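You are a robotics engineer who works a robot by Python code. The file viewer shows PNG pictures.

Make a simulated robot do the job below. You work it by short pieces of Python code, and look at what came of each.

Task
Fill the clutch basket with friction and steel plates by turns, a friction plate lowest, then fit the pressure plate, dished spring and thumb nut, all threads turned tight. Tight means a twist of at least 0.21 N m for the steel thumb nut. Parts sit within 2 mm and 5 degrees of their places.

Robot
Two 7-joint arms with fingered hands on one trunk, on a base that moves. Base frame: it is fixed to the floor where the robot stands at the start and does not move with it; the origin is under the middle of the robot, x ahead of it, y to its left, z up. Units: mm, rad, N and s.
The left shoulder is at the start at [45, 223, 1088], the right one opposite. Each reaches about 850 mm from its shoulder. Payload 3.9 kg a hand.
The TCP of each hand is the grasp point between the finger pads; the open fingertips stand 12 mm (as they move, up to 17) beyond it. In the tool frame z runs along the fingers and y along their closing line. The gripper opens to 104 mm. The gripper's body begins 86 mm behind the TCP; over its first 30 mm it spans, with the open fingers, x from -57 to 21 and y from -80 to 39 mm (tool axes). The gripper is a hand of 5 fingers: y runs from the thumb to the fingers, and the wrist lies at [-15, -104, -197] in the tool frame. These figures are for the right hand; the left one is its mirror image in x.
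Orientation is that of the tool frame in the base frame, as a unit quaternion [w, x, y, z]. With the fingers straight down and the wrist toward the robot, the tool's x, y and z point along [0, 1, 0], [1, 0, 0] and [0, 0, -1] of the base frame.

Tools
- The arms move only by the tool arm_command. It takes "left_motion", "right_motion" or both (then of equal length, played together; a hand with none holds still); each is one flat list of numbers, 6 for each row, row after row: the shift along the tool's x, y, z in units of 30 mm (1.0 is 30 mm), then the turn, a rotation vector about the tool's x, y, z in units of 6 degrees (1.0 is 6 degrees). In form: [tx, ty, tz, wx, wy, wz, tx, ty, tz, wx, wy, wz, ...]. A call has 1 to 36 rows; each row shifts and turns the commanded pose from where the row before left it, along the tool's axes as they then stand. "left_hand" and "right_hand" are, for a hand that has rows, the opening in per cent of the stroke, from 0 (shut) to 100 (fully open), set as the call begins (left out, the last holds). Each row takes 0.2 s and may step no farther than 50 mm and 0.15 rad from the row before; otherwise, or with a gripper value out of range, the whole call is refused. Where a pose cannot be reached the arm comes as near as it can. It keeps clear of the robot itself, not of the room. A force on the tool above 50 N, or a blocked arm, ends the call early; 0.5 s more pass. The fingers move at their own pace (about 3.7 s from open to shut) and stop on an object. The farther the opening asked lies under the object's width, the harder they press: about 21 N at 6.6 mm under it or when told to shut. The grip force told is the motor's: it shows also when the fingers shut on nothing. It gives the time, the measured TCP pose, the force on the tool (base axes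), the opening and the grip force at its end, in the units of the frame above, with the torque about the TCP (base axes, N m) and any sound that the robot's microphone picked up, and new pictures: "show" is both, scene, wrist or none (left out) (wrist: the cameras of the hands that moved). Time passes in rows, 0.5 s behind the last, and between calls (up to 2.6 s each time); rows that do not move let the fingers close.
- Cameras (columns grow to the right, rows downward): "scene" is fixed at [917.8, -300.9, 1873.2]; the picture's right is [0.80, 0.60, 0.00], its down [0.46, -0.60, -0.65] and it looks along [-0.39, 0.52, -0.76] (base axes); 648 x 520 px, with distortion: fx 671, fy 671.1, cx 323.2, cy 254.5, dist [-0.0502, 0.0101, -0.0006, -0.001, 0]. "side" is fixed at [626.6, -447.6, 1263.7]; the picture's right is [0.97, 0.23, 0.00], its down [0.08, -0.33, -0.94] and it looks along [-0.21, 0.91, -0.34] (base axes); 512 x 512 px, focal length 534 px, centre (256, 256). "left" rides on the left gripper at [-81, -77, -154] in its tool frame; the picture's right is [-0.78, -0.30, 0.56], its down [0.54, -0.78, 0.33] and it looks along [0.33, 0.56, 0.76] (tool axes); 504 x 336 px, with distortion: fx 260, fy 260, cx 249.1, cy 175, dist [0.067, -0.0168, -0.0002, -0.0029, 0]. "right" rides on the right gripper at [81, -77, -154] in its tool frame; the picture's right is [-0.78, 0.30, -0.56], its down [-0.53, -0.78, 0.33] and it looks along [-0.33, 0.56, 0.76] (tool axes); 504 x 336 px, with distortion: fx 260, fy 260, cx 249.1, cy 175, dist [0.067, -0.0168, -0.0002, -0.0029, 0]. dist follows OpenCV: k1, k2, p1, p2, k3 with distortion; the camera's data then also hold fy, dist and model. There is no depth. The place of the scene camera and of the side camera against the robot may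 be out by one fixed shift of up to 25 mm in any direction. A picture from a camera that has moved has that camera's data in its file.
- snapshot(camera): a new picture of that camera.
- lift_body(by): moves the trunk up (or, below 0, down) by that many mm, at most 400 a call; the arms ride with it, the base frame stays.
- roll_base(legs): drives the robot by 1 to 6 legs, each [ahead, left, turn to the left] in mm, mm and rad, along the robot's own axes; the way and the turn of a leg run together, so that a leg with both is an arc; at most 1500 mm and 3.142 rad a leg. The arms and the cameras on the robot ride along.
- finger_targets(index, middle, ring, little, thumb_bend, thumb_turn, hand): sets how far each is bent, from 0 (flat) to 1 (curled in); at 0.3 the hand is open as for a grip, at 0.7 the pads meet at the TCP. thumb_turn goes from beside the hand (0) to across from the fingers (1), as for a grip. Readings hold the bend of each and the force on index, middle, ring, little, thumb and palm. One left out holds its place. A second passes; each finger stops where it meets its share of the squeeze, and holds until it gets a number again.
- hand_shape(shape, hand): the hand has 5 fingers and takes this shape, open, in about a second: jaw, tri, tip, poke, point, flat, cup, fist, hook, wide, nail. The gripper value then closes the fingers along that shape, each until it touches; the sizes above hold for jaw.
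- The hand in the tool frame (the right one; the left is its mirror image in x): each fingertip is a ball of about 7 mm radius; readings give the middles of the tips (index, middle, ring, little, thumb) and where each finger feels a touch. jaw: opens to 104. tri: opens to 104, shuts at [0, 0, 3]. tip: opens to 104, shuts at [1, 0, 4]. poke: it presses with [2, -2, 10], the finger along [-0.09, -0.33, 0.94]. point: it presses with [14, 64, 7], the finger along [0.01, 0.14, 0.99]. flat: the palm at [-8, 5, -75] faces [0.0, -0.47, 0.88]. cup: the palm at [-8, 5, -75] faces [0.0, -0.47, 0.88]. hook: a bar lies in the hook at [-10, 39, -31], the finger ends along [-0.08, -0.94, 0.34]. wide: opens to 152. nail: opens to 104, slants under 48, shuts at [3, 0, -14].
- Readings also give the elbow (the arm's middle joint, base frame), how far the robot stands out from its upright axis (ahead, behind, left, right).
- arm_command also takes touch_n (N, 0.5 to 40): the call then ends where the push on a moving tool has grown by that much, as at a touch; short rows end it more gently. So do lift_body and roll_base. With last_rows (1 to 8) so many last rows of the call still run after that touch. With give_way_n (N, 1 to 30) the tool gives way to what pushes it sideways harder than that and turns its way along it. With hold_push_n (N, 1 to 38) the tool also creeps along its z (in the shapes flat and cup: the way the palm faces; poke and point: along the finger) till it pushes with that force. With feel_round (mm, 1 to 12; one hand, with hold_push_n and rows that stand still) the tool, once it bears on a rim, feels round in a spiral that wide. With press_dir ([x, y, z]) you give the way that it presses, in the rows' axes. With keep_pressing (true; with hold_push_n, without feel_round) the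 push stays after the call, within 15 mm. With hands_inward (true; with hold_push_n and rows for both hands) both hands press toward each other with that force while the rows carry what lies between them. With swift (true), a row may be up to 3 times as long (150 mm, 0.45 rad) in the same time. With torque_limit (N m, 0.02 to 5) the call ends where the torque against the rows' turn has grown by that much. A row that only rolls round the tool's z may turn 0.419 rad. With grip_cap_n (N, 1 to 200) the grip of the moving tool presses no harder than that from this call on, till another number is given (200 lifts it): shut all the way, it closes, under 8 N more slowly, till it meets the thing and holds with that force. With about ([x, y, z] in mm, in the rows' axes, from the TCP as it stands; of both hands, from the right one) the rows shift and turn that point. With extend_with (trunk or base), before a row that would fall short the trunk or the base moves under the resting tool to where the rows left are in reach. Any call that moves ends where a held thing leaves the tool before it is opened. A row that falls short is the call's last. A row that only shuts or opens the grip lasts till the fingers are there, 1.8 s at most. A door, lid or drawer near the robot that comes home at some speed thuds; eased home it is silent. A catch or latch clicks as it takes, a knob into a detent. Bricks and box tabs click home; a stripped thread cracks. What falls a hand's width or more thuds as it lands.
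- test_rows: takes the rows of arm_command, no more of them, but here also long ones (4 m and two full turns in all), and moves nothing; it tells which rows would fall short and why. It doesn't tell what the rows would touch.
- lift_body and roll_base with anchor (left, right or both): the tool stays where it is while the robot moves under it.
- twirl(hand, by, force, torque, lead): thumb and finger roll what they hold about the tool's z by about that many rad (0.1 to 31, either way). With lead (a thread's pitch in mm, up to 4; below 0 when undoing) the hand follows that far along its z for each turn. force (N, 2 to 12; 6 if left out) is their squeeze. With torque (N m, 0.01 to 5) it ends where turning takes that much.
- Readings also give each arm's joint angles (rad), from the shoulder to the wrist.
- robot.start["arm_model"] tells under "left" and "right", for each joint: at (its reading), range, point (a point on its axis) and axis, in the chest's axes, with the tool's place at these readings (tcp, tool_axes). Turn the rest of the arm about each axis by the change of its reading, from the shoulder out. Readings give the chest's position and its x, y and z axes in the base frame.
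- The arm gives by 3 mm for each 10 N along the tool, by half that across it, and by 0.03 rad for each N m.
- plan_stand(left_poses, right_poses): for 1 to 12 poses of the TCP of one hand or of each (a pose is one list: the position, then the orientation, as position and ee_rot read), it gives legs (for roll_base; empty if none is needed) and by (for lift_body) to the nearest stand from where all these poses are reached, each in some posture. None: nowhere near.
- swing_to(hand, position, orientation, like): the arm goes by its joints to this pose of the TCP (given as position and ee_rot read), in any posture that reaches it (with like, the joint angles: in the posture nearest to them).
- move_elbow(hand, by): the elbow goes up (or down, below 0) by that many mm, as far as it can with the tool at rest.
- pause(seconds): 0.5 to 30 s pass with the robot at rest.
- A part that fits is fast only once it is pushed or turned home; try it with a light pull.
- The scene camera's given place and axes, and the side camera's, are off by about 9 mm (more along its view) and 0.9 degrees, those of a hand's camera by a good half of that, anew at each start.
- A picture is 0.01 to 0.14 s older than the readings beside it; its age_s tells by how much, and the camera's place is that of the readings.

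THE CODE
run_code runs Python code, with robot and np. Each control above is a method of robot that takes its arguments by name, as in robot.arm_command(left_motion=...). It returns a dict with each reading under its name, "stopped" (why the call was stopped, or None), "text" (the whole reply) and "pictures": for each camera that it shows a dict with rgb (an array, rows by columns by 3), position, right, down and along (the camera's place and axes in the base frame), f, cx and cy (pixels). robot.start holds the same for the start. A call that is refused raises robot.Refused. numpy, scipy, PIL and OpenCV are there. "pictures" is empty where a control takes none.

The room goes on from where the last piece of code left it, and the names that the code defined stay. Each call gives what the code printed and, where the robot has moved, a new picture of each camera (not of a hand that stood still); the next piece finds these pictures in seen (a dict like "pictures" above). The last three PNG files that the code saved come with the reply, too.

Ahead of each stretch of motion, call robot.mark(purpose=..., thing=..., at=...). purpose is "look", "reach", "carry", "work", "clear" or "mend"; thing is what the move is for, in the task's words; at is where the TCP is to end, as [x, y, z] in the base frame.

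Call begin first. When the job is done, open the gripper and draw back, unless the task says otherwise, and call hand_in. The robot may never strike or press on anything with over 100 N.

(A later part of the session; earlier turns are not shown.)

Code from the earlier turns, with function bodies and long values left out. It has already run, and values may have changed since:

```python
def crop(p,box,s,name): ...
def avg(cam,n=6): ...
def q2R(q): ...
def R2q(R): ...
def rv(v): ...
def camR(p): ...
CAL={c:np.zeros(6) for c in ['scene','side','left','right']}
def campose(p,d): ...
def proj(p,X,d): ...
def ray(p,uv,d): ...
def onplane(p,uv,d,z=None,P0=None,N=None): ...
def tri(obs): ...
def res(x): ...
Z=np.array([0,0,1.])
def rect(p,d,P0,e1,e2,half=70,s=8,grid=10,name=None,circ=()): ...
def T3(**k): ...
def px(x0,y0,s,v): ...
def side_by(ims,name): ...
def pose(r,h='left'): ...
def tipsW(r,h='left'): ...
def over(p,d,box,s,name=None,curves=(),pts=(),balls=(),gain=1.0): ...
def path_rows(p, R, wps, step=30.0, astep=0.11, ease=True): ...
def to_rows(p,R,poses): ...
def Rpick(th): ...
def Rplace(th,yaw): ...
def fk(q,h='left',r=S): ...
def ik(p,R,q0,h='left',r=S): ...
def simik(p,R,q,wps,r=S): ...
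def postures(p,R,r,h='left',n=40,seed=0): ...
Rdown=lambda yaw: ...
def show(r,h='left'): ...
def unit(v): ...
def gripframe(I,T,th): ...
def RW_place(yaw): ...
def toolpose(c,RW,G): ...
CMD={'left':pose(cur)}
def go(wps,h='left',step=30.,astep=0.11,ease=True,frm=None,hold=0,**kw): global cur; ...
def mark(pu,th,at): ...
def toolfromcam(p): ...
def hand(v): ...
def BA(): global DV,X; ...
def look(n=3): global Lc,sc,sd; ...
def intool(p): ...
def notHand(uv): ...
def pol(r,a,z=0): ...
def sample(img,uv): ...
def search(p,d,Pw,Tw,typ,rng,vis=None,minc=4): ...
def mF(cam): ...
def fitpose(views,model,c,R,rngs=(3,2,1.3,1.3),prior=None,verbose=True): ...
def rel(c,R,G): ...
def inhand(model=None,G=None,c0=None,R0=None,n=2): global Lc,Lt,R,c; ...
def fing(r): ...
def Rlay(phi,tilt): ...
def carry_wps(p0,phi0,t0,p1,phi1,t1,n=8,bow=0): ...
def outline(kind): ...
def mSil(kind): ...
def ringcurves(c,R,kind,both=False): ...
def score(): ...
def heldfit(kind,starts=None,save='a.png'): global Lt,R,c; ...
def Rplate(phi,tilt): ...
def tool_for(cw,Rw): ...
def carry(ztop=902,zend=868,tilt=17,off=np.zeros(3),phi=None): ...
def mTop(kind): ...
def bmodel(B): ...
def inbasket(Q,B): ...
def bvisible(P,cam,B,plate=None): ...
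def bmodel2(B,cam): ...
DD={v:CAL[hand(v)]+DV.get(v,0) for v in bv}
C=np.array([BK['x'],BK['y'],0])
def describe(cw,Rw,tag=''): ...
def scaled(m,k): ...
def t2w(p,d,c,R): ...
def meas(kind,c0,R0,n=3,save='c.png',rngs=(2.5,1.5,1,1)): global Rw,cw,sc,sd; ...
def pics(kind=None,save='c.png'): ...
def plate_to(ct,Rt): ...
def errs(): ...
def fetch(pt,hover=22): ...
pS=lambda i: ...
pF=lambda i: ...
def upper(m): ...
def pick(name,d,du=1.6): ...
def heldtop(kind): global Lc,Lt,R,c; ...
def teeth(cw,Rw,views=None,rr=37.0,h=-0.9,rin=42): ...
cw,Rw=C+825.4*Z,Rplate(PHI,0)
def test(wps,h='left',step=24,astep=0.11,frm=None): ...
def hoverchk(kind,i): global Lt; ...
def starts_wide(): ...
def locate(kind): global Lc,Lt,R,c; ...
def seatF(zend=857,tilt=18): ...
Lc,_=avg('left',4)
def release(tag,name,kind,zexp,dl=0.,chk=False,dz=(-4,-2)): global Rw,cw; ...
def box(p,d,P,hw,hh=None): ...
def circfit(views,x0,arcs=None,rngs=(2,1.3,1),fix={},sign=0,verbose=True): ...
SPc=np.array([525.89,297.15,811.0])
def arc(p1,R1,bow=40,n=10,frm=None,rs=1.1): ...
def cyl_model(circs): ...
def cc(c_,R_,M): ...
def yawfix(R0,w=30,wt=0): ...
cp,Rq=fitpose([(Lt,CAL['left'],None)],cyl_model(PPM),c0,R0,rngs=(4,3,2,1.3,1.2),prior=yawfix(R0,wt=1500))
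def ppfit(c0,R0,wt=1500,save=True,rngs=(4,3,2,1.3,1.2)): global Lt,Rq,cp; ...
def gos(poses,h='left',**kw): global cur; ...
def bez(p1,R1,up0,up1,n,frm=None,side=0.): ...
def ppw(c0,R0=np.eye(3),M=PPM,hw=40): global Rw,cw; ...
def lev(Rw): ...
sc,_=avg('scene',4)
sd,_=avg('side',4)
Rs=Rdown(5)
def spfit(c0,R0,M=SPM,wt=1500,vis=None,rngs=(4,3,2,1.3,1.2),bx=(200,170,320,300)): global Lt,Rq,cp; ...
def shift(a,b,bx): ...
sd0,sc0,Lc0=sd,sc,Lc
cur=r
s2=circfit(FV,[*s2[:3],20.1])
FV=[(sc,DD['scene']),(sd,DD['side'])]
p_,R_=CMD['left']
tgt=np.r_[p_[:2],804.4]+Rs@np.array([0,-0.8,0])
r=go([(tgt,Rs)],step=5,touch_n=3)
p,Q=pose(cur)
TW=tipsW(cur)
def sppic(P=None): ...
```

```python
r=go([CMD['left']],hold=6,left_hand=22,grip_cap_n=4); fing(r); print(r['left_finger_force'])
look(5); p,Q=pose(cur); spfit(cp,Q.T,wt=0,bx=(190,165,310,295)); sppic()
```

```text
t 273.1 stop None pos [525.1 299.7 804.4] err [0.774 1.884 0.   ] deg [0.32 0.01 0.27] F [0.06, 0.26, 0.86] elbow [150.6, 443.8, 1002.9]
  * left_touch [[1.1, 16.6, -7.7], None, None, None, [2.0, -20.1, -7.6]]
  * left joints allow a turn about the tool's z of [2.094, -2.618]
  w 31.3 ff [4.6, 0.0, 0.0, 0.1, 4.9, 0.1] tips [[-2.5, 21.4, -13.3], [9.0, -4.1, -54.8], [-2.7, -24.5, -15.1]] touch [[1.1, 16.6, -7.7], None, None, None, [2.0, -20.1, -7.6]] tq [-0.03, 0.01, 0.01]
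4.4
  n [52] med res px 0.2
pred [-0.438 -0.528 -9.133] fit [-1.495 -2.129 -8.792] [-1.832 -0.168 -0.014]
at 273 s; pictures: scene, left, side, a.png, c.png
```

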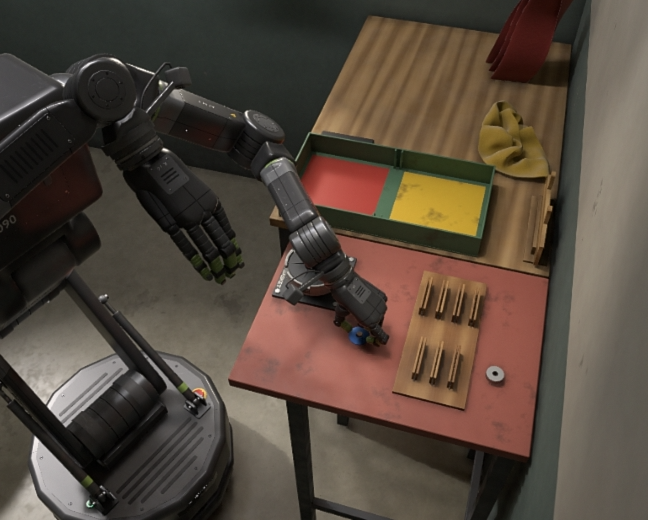

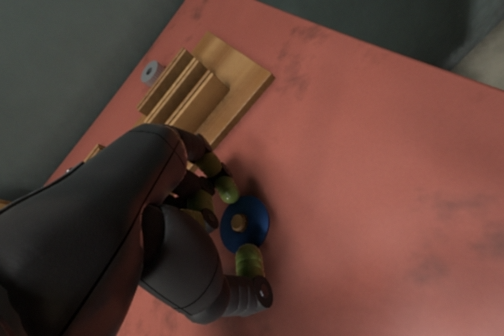

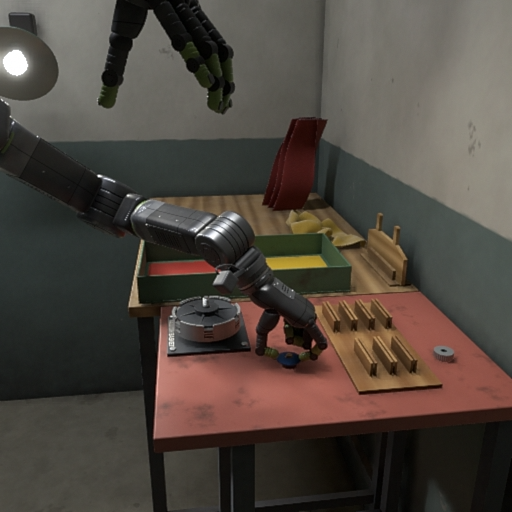

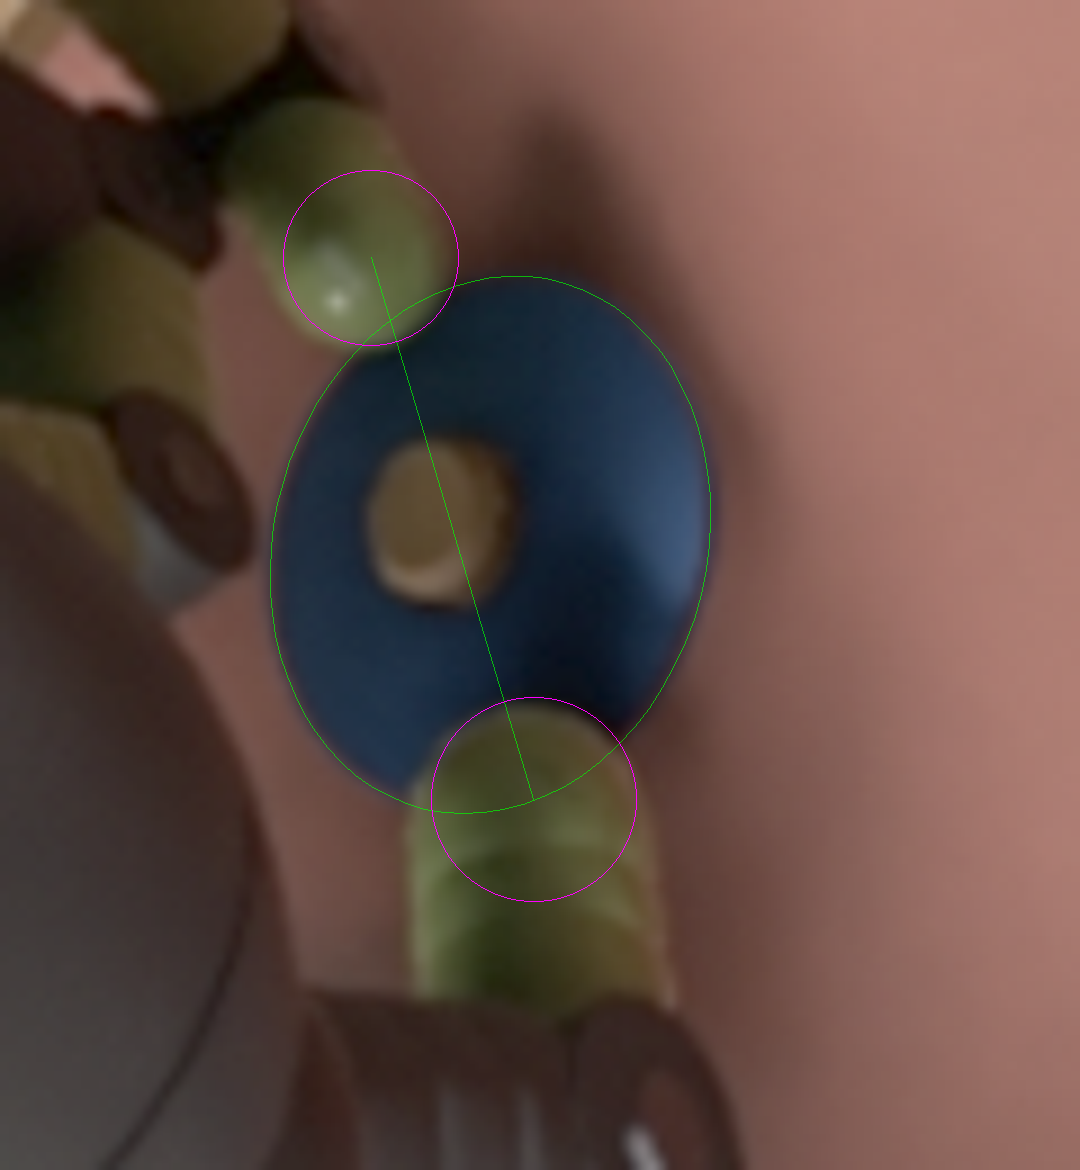

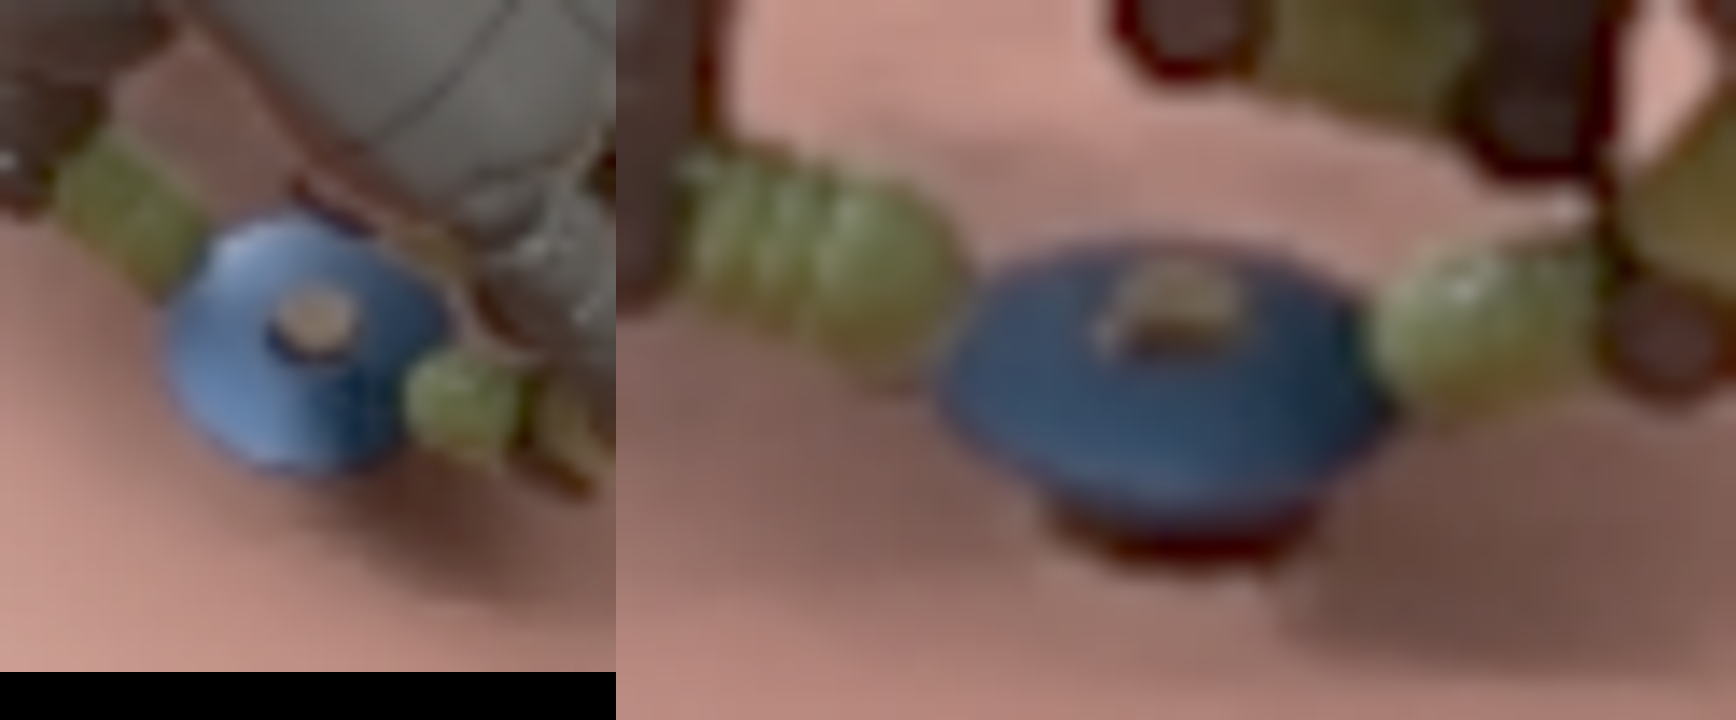

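```python
sd0,sc0,Lc0=sd,sc,Lc
p_,R_=CMD['left']; mark('carry','dished spring',C+846*Z)
r=go([(p_+3.6*Z+Rs@np.array([1.0,0.8,0]),R_)],step=2); fing(r); print(r['left_finger_force'])
look(3); p,Q=pose(cur); spfit(cp,Q.T,wt=0,bx=(190,165,310,295)); FV=[(sc,DD['scene']),(sd,DD['side'])]; s2=circfit(FV,[*(SPc+2*Z),20.1])
print('inhand px',shift(Lc0,Lc,(250,195,275,243))); Lc1=Lc
r=robot.pause(seconds=1.5); cur=r; fing(r); print(r['left_finger_force'],r.get('left_mean force'))
look(3); p,Q=pose(cur); spfit(cp,Q.T,wt=0,bx=(190,165,310,295)); FV=[(sc,DD['scene']),(sd,DD['side'])]; s2=circfit(FV,[*s2[:3],20.1])
print('inhand px',shift(Lc1,Lc,(250,195,275,243))); sppic()
```

```text
t 273.9 stop None pos [527.2 299.6 807.1] err [ 2.164  0.718 -0.9  ] deg [0.32 0.01 0.27] F [0.6, 0.4, 0.1] elbow [155.8, 444.3, 1005.8]
  * left_touch [[1.3, 18.1, -8.0], None, None, None, [1.6, -18.8, -6.2]]
  * left joints allow a turn about the tool's z of [2.094, -2.618]
  w 31.3 ff [4.1, 0.0, 0.0, 0.0, 4.1, 0.0] tips [[-1.8, 21.8, -12.7], [9.0, -4.1, -54.8], [-2.7, -24.5, -15.1]] touch [[1.3, 18.1, -8.0], None, None, None, [1.6, -18.8, -6.2]] tq [0.01, 0.03, 0.0]
4.0
  n [52] med res px 0.11
pred [-1.495 -2.129 -8.792] fit [-1.573 -1.74  -7.957] [-0.865  4.123 -0.003]
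   circ [526.55 298.84 811.94  20.89] [50, 53] 0.3
inhand px [0.498 0.028]
  w 31.3 ff [4.2, 0.2, 0.1, 0.0, 3.9, 0.0] tips [[-1.8, 21.8, -12.7], [9.0, -4.1, -54.8], [-2.7, -24.5, -15.1]] touch [[1.2, 18.3, -8.1], None, None, None, [2.4, -19.1, -7.2]] tq [-0.02, 0.02, 0.05]
4.1 [-0.13, 0.0, -0.4]
  n [50] med res px 0.1
pred [-1.573 -1.74  -7.957] fit [-1.603 -1.66  -7.95 ] [-0.323  4.396 -0.001]
   circ [526.46 298.86 811.96  21.  ] [48, 50] 0.22
inhand px [-0.011 -0.082]
at 275 s; pictures: scene, side, a.png, c.png
```

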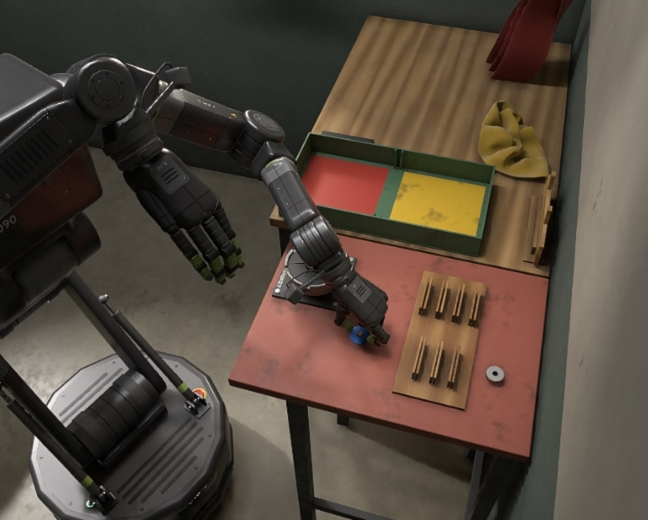

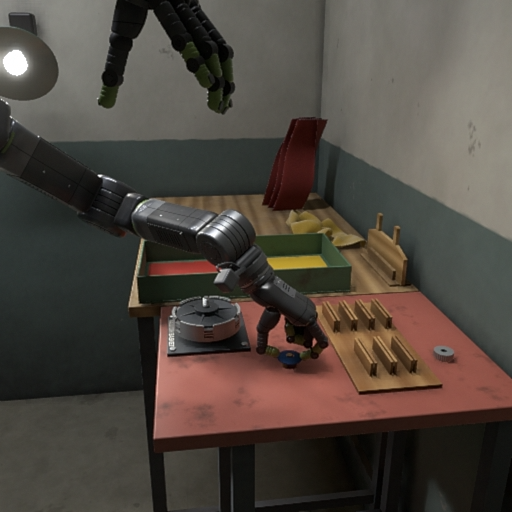

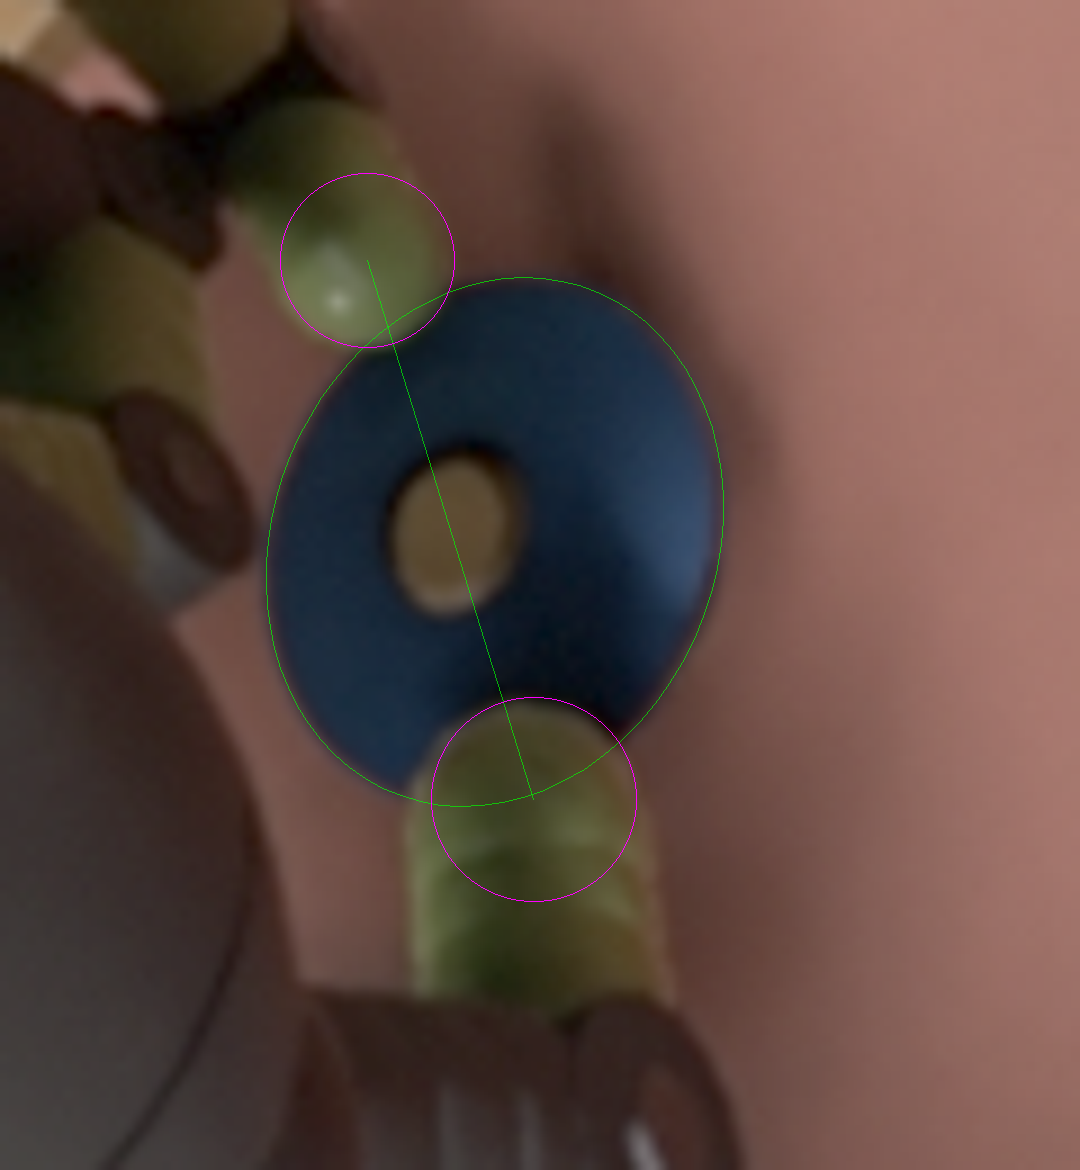

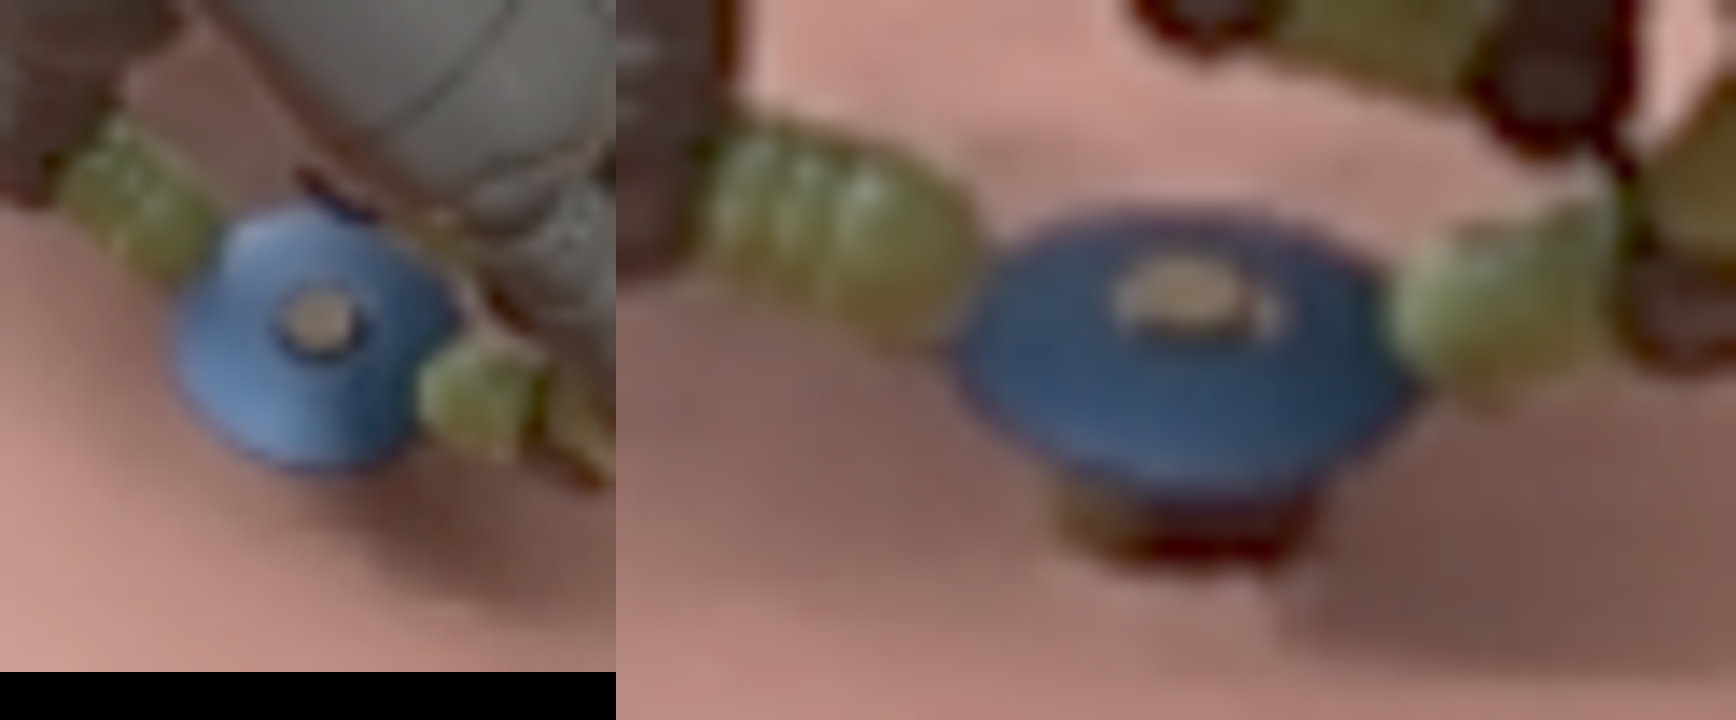

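```python
Lc0=Lc
p_,R_=CMD['left']
r=go([(p_+4*Z,R_)],step=2,hold=2); fing(r); print(r['left_finger_force'])
look(4); p,Q=pose(cur); spfit(cp,Q.T,wt=0,bx=(190,165,310,295))
print('inhand px',shift(Lc0,Lc,(250,195,275,243)))
SPW=[(20.2,0,'all'),(7.0,4.0,'all')]
ppw(SPc+6*Z,M=SPW,hw=30); sppic()
```

```text
t 276.2 stop None pos [525.4 300.2 811.9] err [ 0.364  1.318 -0.1  ] deg [0.32 0.01 0.27] F [0.03, -0.14, 0.0] elbow [152.7, 446.0, 1003.6]
  * left_touch [[1.3, 18.6, -8.3], None, None, None, [2.3, -19.5, -6.9]]
  * left joints allow a turn about the tool's z of [2.269, -1.571]
  w 31.3 ff [4.1, 0.0, 0.0, 0.1, 4.1, 0.0] tips [[-1.8, 21.8, -12.7], [9.0, -4.1, -54.8], [-2.7, -24.5, -15.1]] touch [[1.3, 18.6, -8.3], None, None, None, [2.3, -19.5, -6.9]] tq [-0.03, 0.01, -0.02]
4.3
  n [50] med res px 0.11
pred [-1.603 -1.66  -7.95 ] fit [-1.211 -1.546 -7.781] [-0.918  2.795 -0.004]
inhand px [0.536 0.796]
  n [80, 79] med res px 0.24
world [160.99 -66.75 817.32] tilt [2.68 0.43 0.42]
at 276 s; pictures: scene, left, side, a.png, c.png
```

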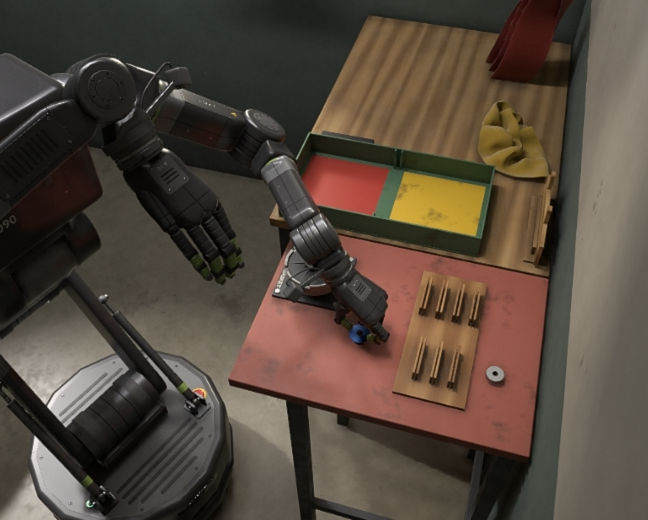

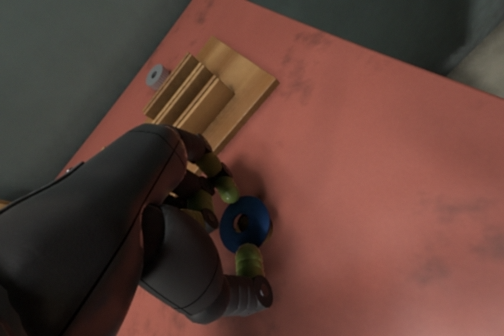

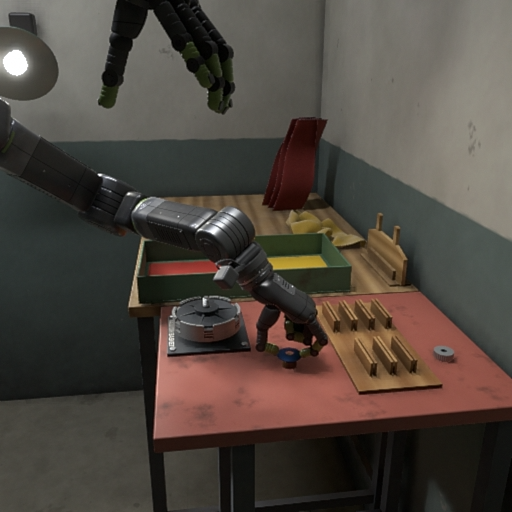

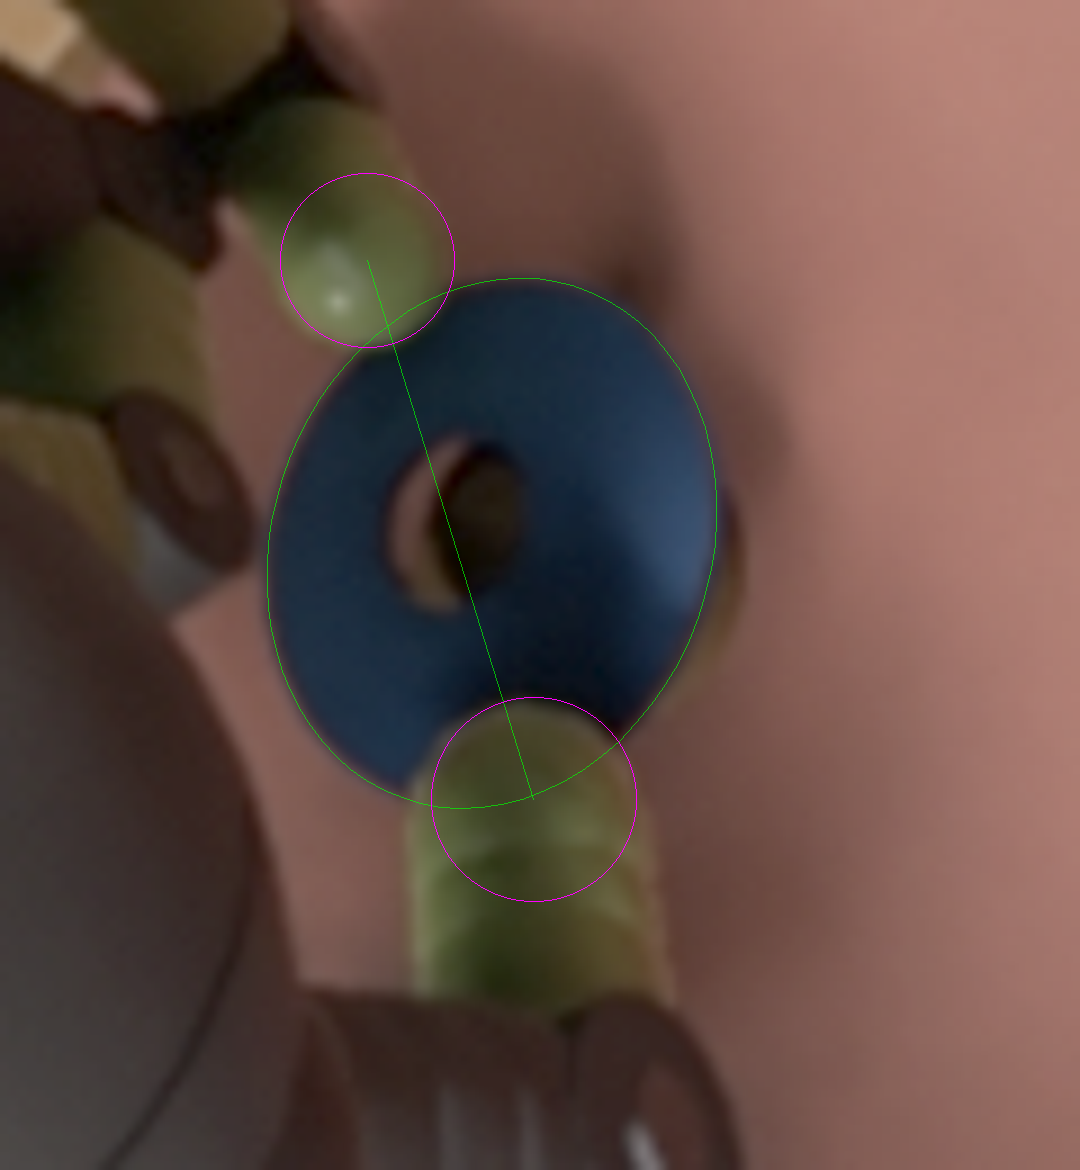

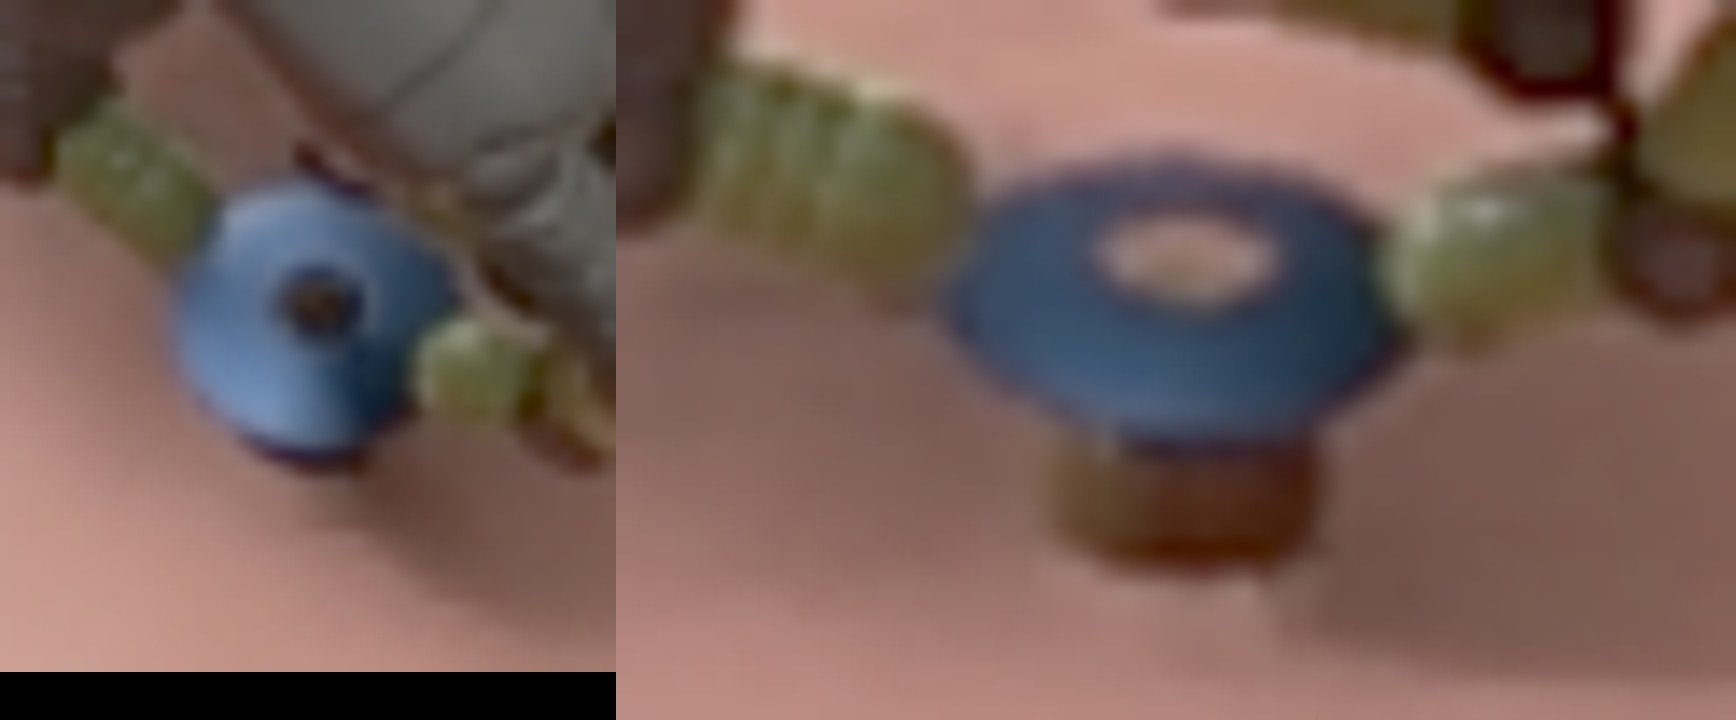

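```python
p_,R_=CMD['left']; off=p_-cw; print(off)
tgt=C+np.r_[off[:2]+[1.0,-1.0],871.5]; R1=rv(np.radians([-2,0,0]))@R_
w=bez(tgt,R1,88,18,19,side=0.08)
for p,Q in w: print(p[2].round(),np.linalg.norm((p-C)[:2]).round(),end=' | ')
t=robot.test_rows(left_motion=to_rows(p_,R_,w+[(tgt-20*Z,R1)])); print(t['text'][:100])
if 'every row' in t['text']:
    r=gos(w); fing(r)
    look(4); p,Q=pose(cur); spfit(cp,Q.T,wt=0,bx=(190,165,310,295))
    ppw(p+Q@cp-[0,1,1.5],M=SPW,hw=28); print('hole',(cw+4*Rw[:,2]-C).round(2))
```

```text
[-1.     1.223 -5.318]
814.0 173.0 | 818.0 172.0 | 826.0 170.0 | 835.0 166.0 | 845.0 159.0 | 854.0 150.0 | 863.0 138.0 | 871.0 124.0 | 876.0 109.0 | 880.0 93.0 | 883.0 77.0 | 884.0 62.0 | 884.0 47.0 | 882.0 33.0 | 881.0 22.0 | 878.0 12.0 | 875.0 5.0 | 873.0 1.0 | 872.0 0.0 | every row is in reach
left fingertips at the last pose, as now bent (base frame): [[388.0, 365.0, 86
t 281.1 stop None pos [365.8 364.8 872.1] err [0.757 0.164 0.6  ] deg [ 0.35  0.57 -0.23] F [0.0, -0.8, 0.0] elbow [36.2, 550.8, 1170.9]
  * left joints allow a turn about the tool's z of [0.349, -2.094]
  w 31.3 ff [4.0, 0.0, 0.0, 0.1, 4.0, 0.0] tips [[-1.8, 21.8, -12.7], [9.0, -4.1, -54.8], [-2.7, -24.5, -15.1]] touch [[2.1, 18.1, -8.0], None, None, None, [2.5, -19.0, -6.6]] tq [-0.06, 0.01, -0.02]
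  n [51] med res px 0.08
pred [-1.211 -1.546 -7.781] fit [-1.214 -1.22  -7.677] [ 1.417  4.007 -0.09 ]
  n [79, 77] med res px 0.18
world [ -1.3    0.27 876.53] tilt [ 5.26  2.67 -0.  ]
hole [ -1.12  -0.1  880.51]
at 281 s; pictures: scene, left, side, a.png, c.png
```

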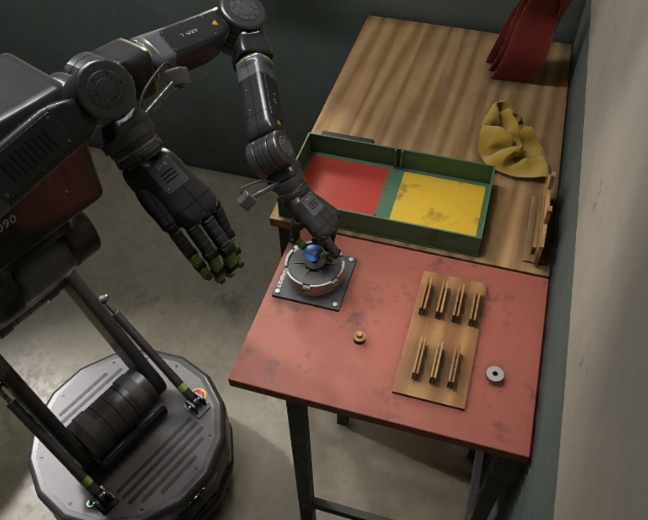

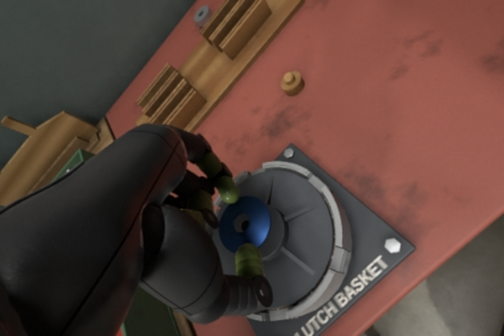

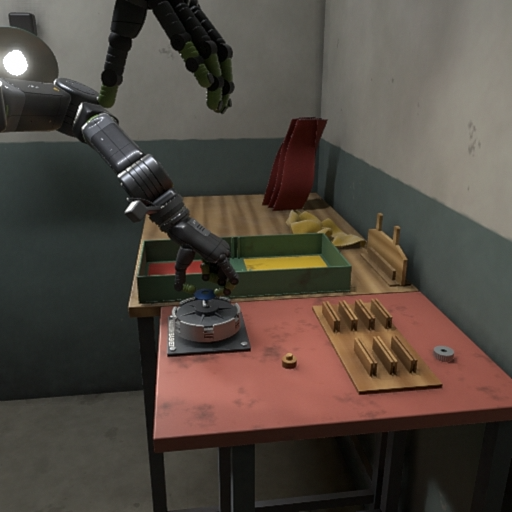

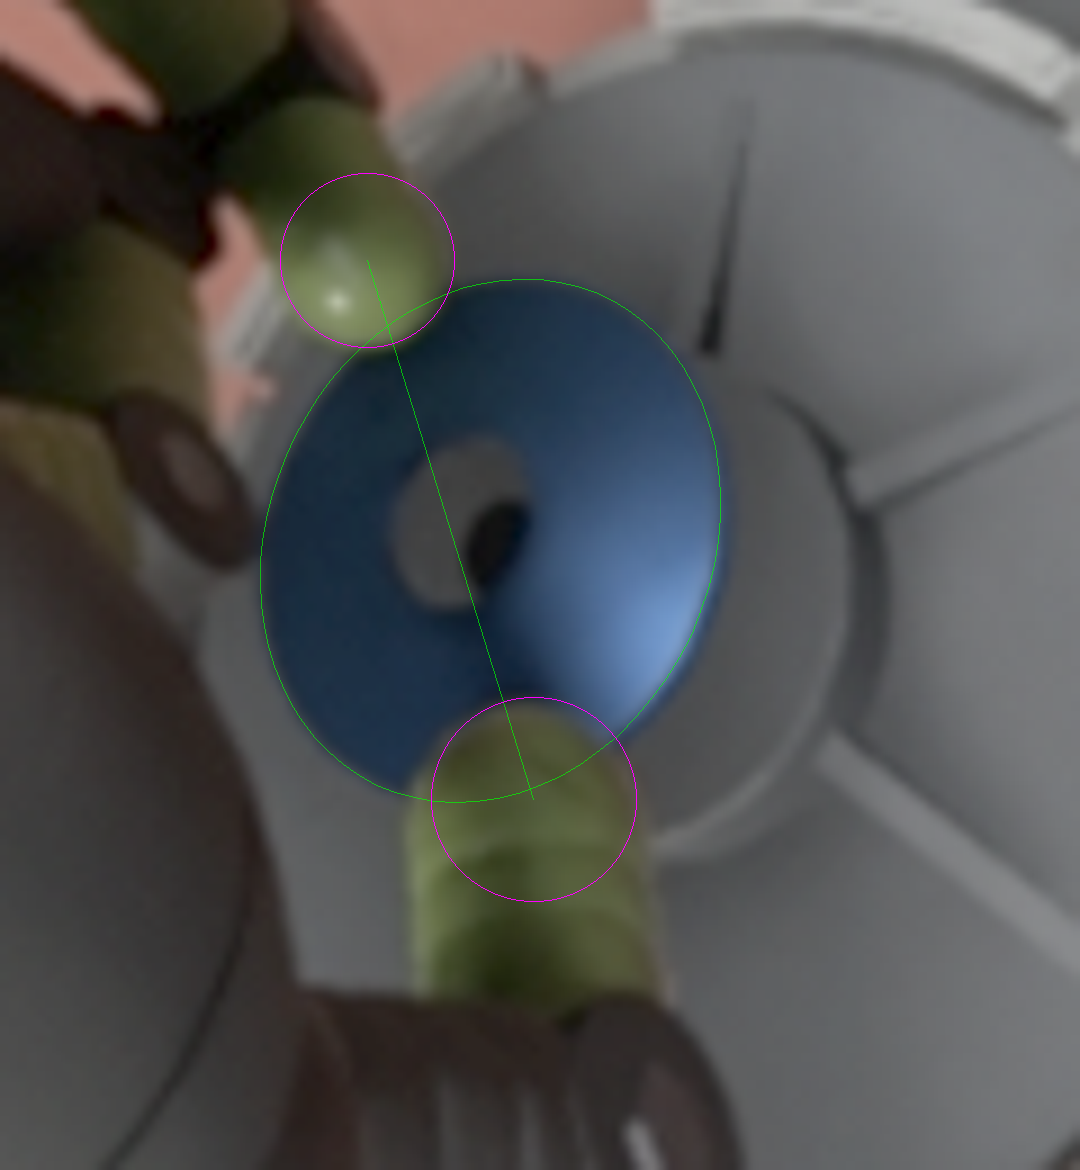

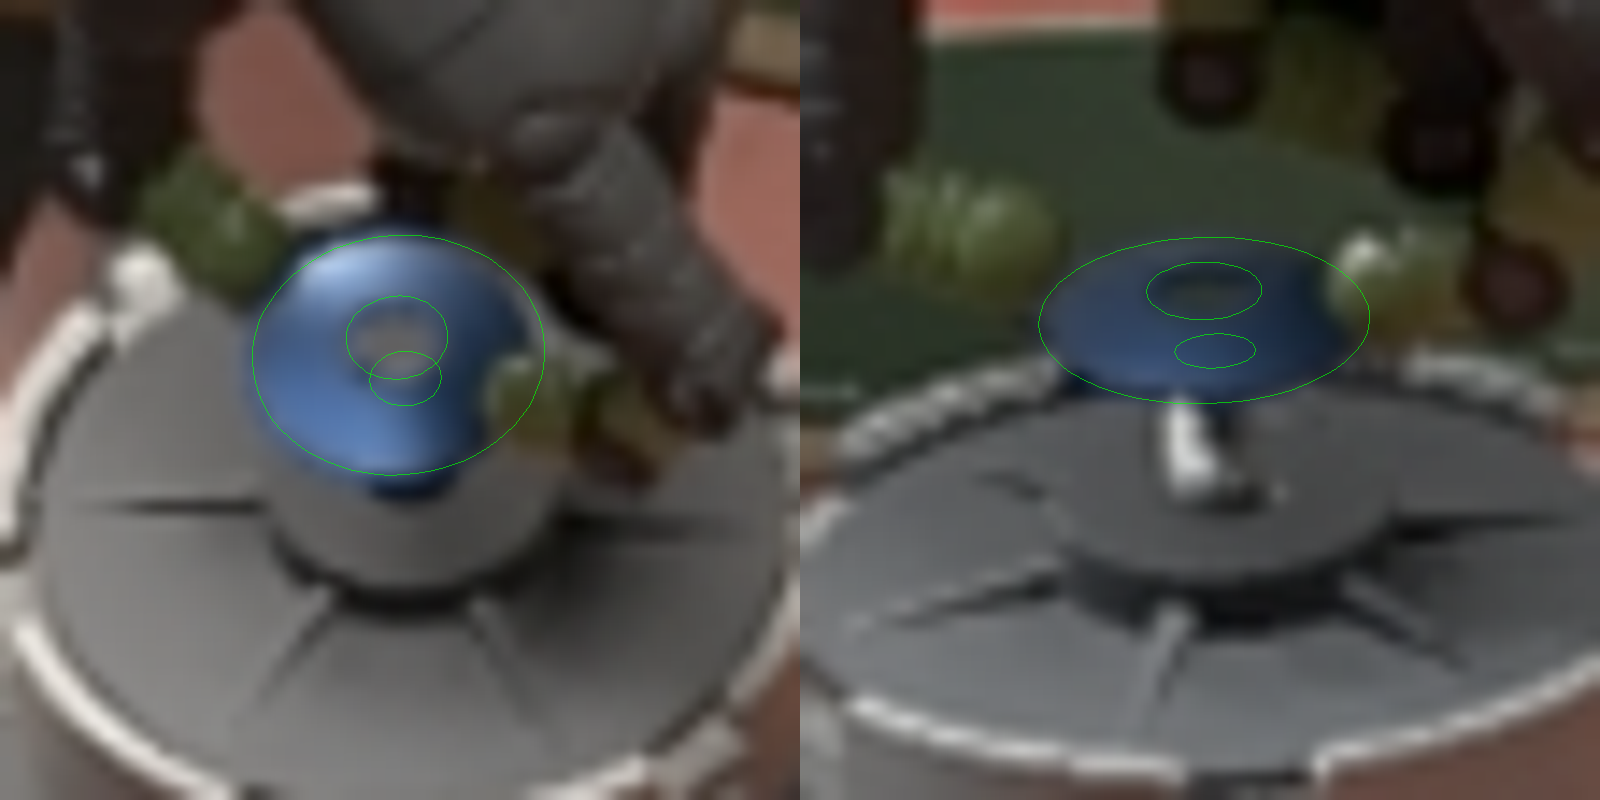

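```python
csp=cp.copy(); p,Q=pose(cur); Lt=intool(Lc)
def visB(uv): return (uv[:,0]>272)|(uv[:,1]<178)&(uv[:,0]>245)
BM=[(53.4,-10.0,'all'),(20.8,0,'near'),(60.0,-6.6,'all')]
cb,Rb=fitpose([(Lt,CAL['left'],visB)],cyl_model(BM),Q.T@(C+852.7*Z-p)+[0,0,0],Q.T,rngs=(3,2,1.3,1.2),prior=yawfix(Q.T,wt=1500))
print(Q.T@(C+852.7*Z-p),cb,'spring rel boss (world axes)',Q@(csp-cb))
cam=np.array([-81.3,-77,-154.2]); 
for zz in (-7.7,-6.5,-5.5): k=(zz-cam[2])/(csp[2]-cam[2]); print(zz,Q@(cam+k*(csp-cam)-cb))
over(Lt,CAL['left'],(200,150,370,336),6.5,'a.png',curves=cc(cb,Rb,BM)+[cb+pol(5,np.arange(0,361,15.),19.8)@Rb.T],gain=1.5);
```

```text
n [74] med res px 0.22
[ 0.217 -0.545 19.41 ] [ 1.388 -0.146 18.544] spring rel boss (world axes) [-0.588 -1.928 26.294]
-7.7 [-0.598 -1.941 26.318]
-6.5 [-0.047 -1.27  25.092]
-5.5 [ 0.413 -0.711 24.071]
at 281 s; pictures: a.png
```

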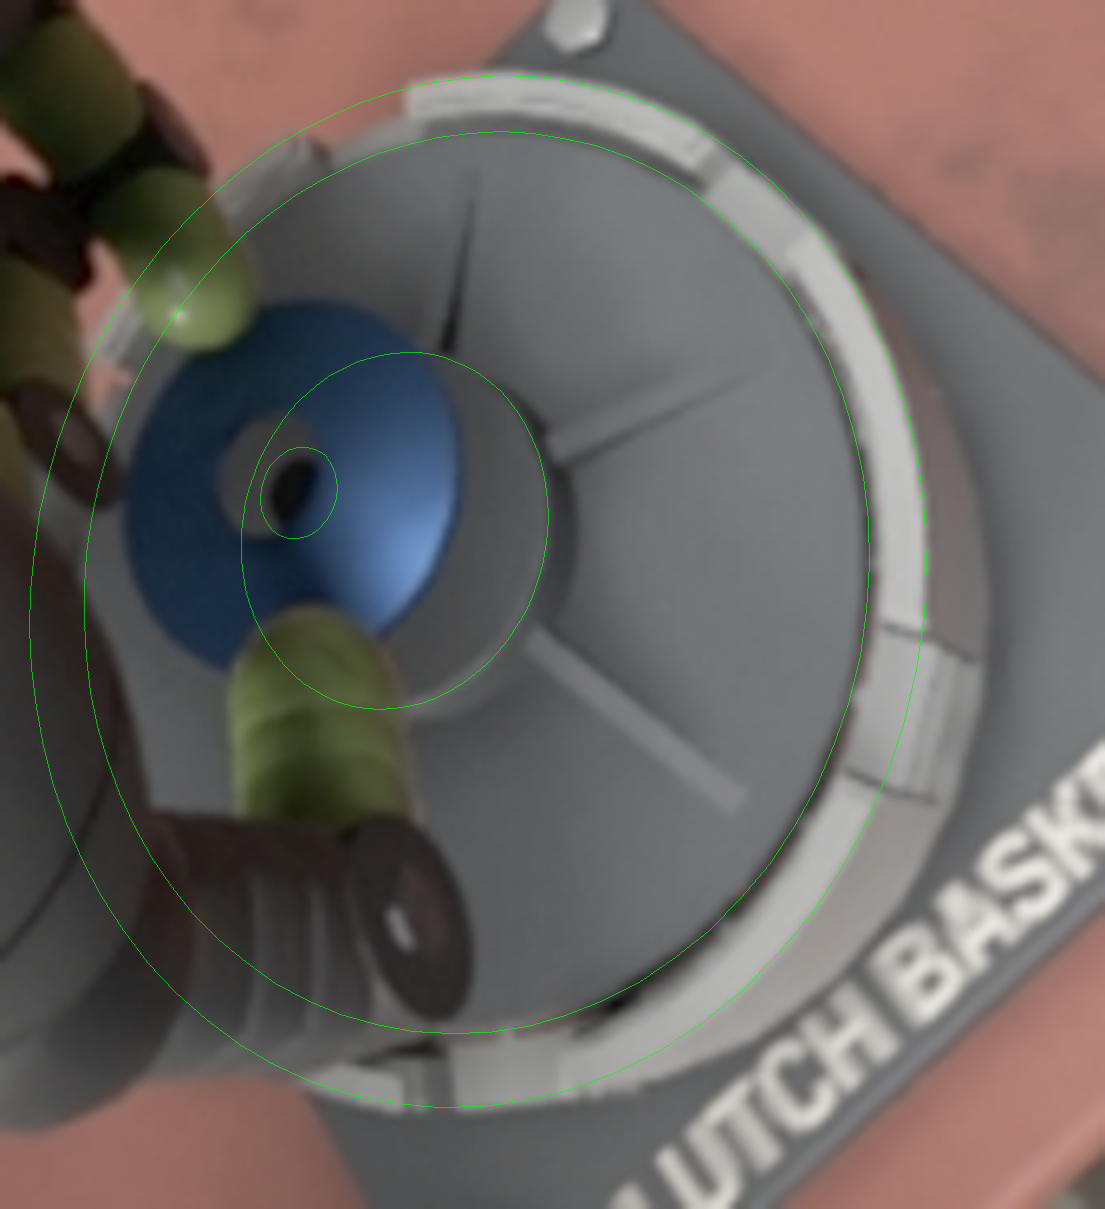

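```python
p_,R_=CMD['left']
r=go([(p_+[0.1,0.7,-6.2],R_)],step=2.5,touch_n=2); fing(r)
look(4); p,Q=pose(cur); spfit(cp,Q.T,wt=0,bx=(190,165,310,295))
ppw(cw-[0,0,6.2],M=SPW,hw=22); print('hole',(cw+4*Rw[:,2]-C).round(2))
```

```text
t 282.7 stop None pos [365.4 366.5 865.1] err [ 0.257  1.164 -0.2  ] deg [ 0.52  0.42 -0.23] F [0.6, 0.1, -0.2] elbow [37.7, 549.9, 1167.7]
  * left_touch [[2.1, 17.4, -7.5], None, None, None, [2.8, -20.2, -6.7]]
  * left joints allow a turn about the tool's z of [0.349, -2.094]
  w 31.3 ff [3.9, 0.0, 0.0, 0.0, 3.9, 0.0] tips [[-1.8, 21.8, -12.7], [9.0, -4.1, -54.8], [-2.7, -24.5, -15.1]] touch [[2.1, 17.4, -7.5], None, None, None, [2.8, -20.2, -6.7]] tq [0.0, 0.04, -0.01]
  n [50] med res px 0.1
pred [-1.214 -1.22  -7.677] fit [-1.209 -1.257 -7.697] [ 1.172  3.961 -0.068]
  n [80, 82] med res px 0.2
world [ -1.82   2.87 869.41] tilt [5.71 2.42 0.  ]
hole [ -1.65   2.47 873.38]
at 283 s; pictures: scene, left, side, a.png, c.png
```

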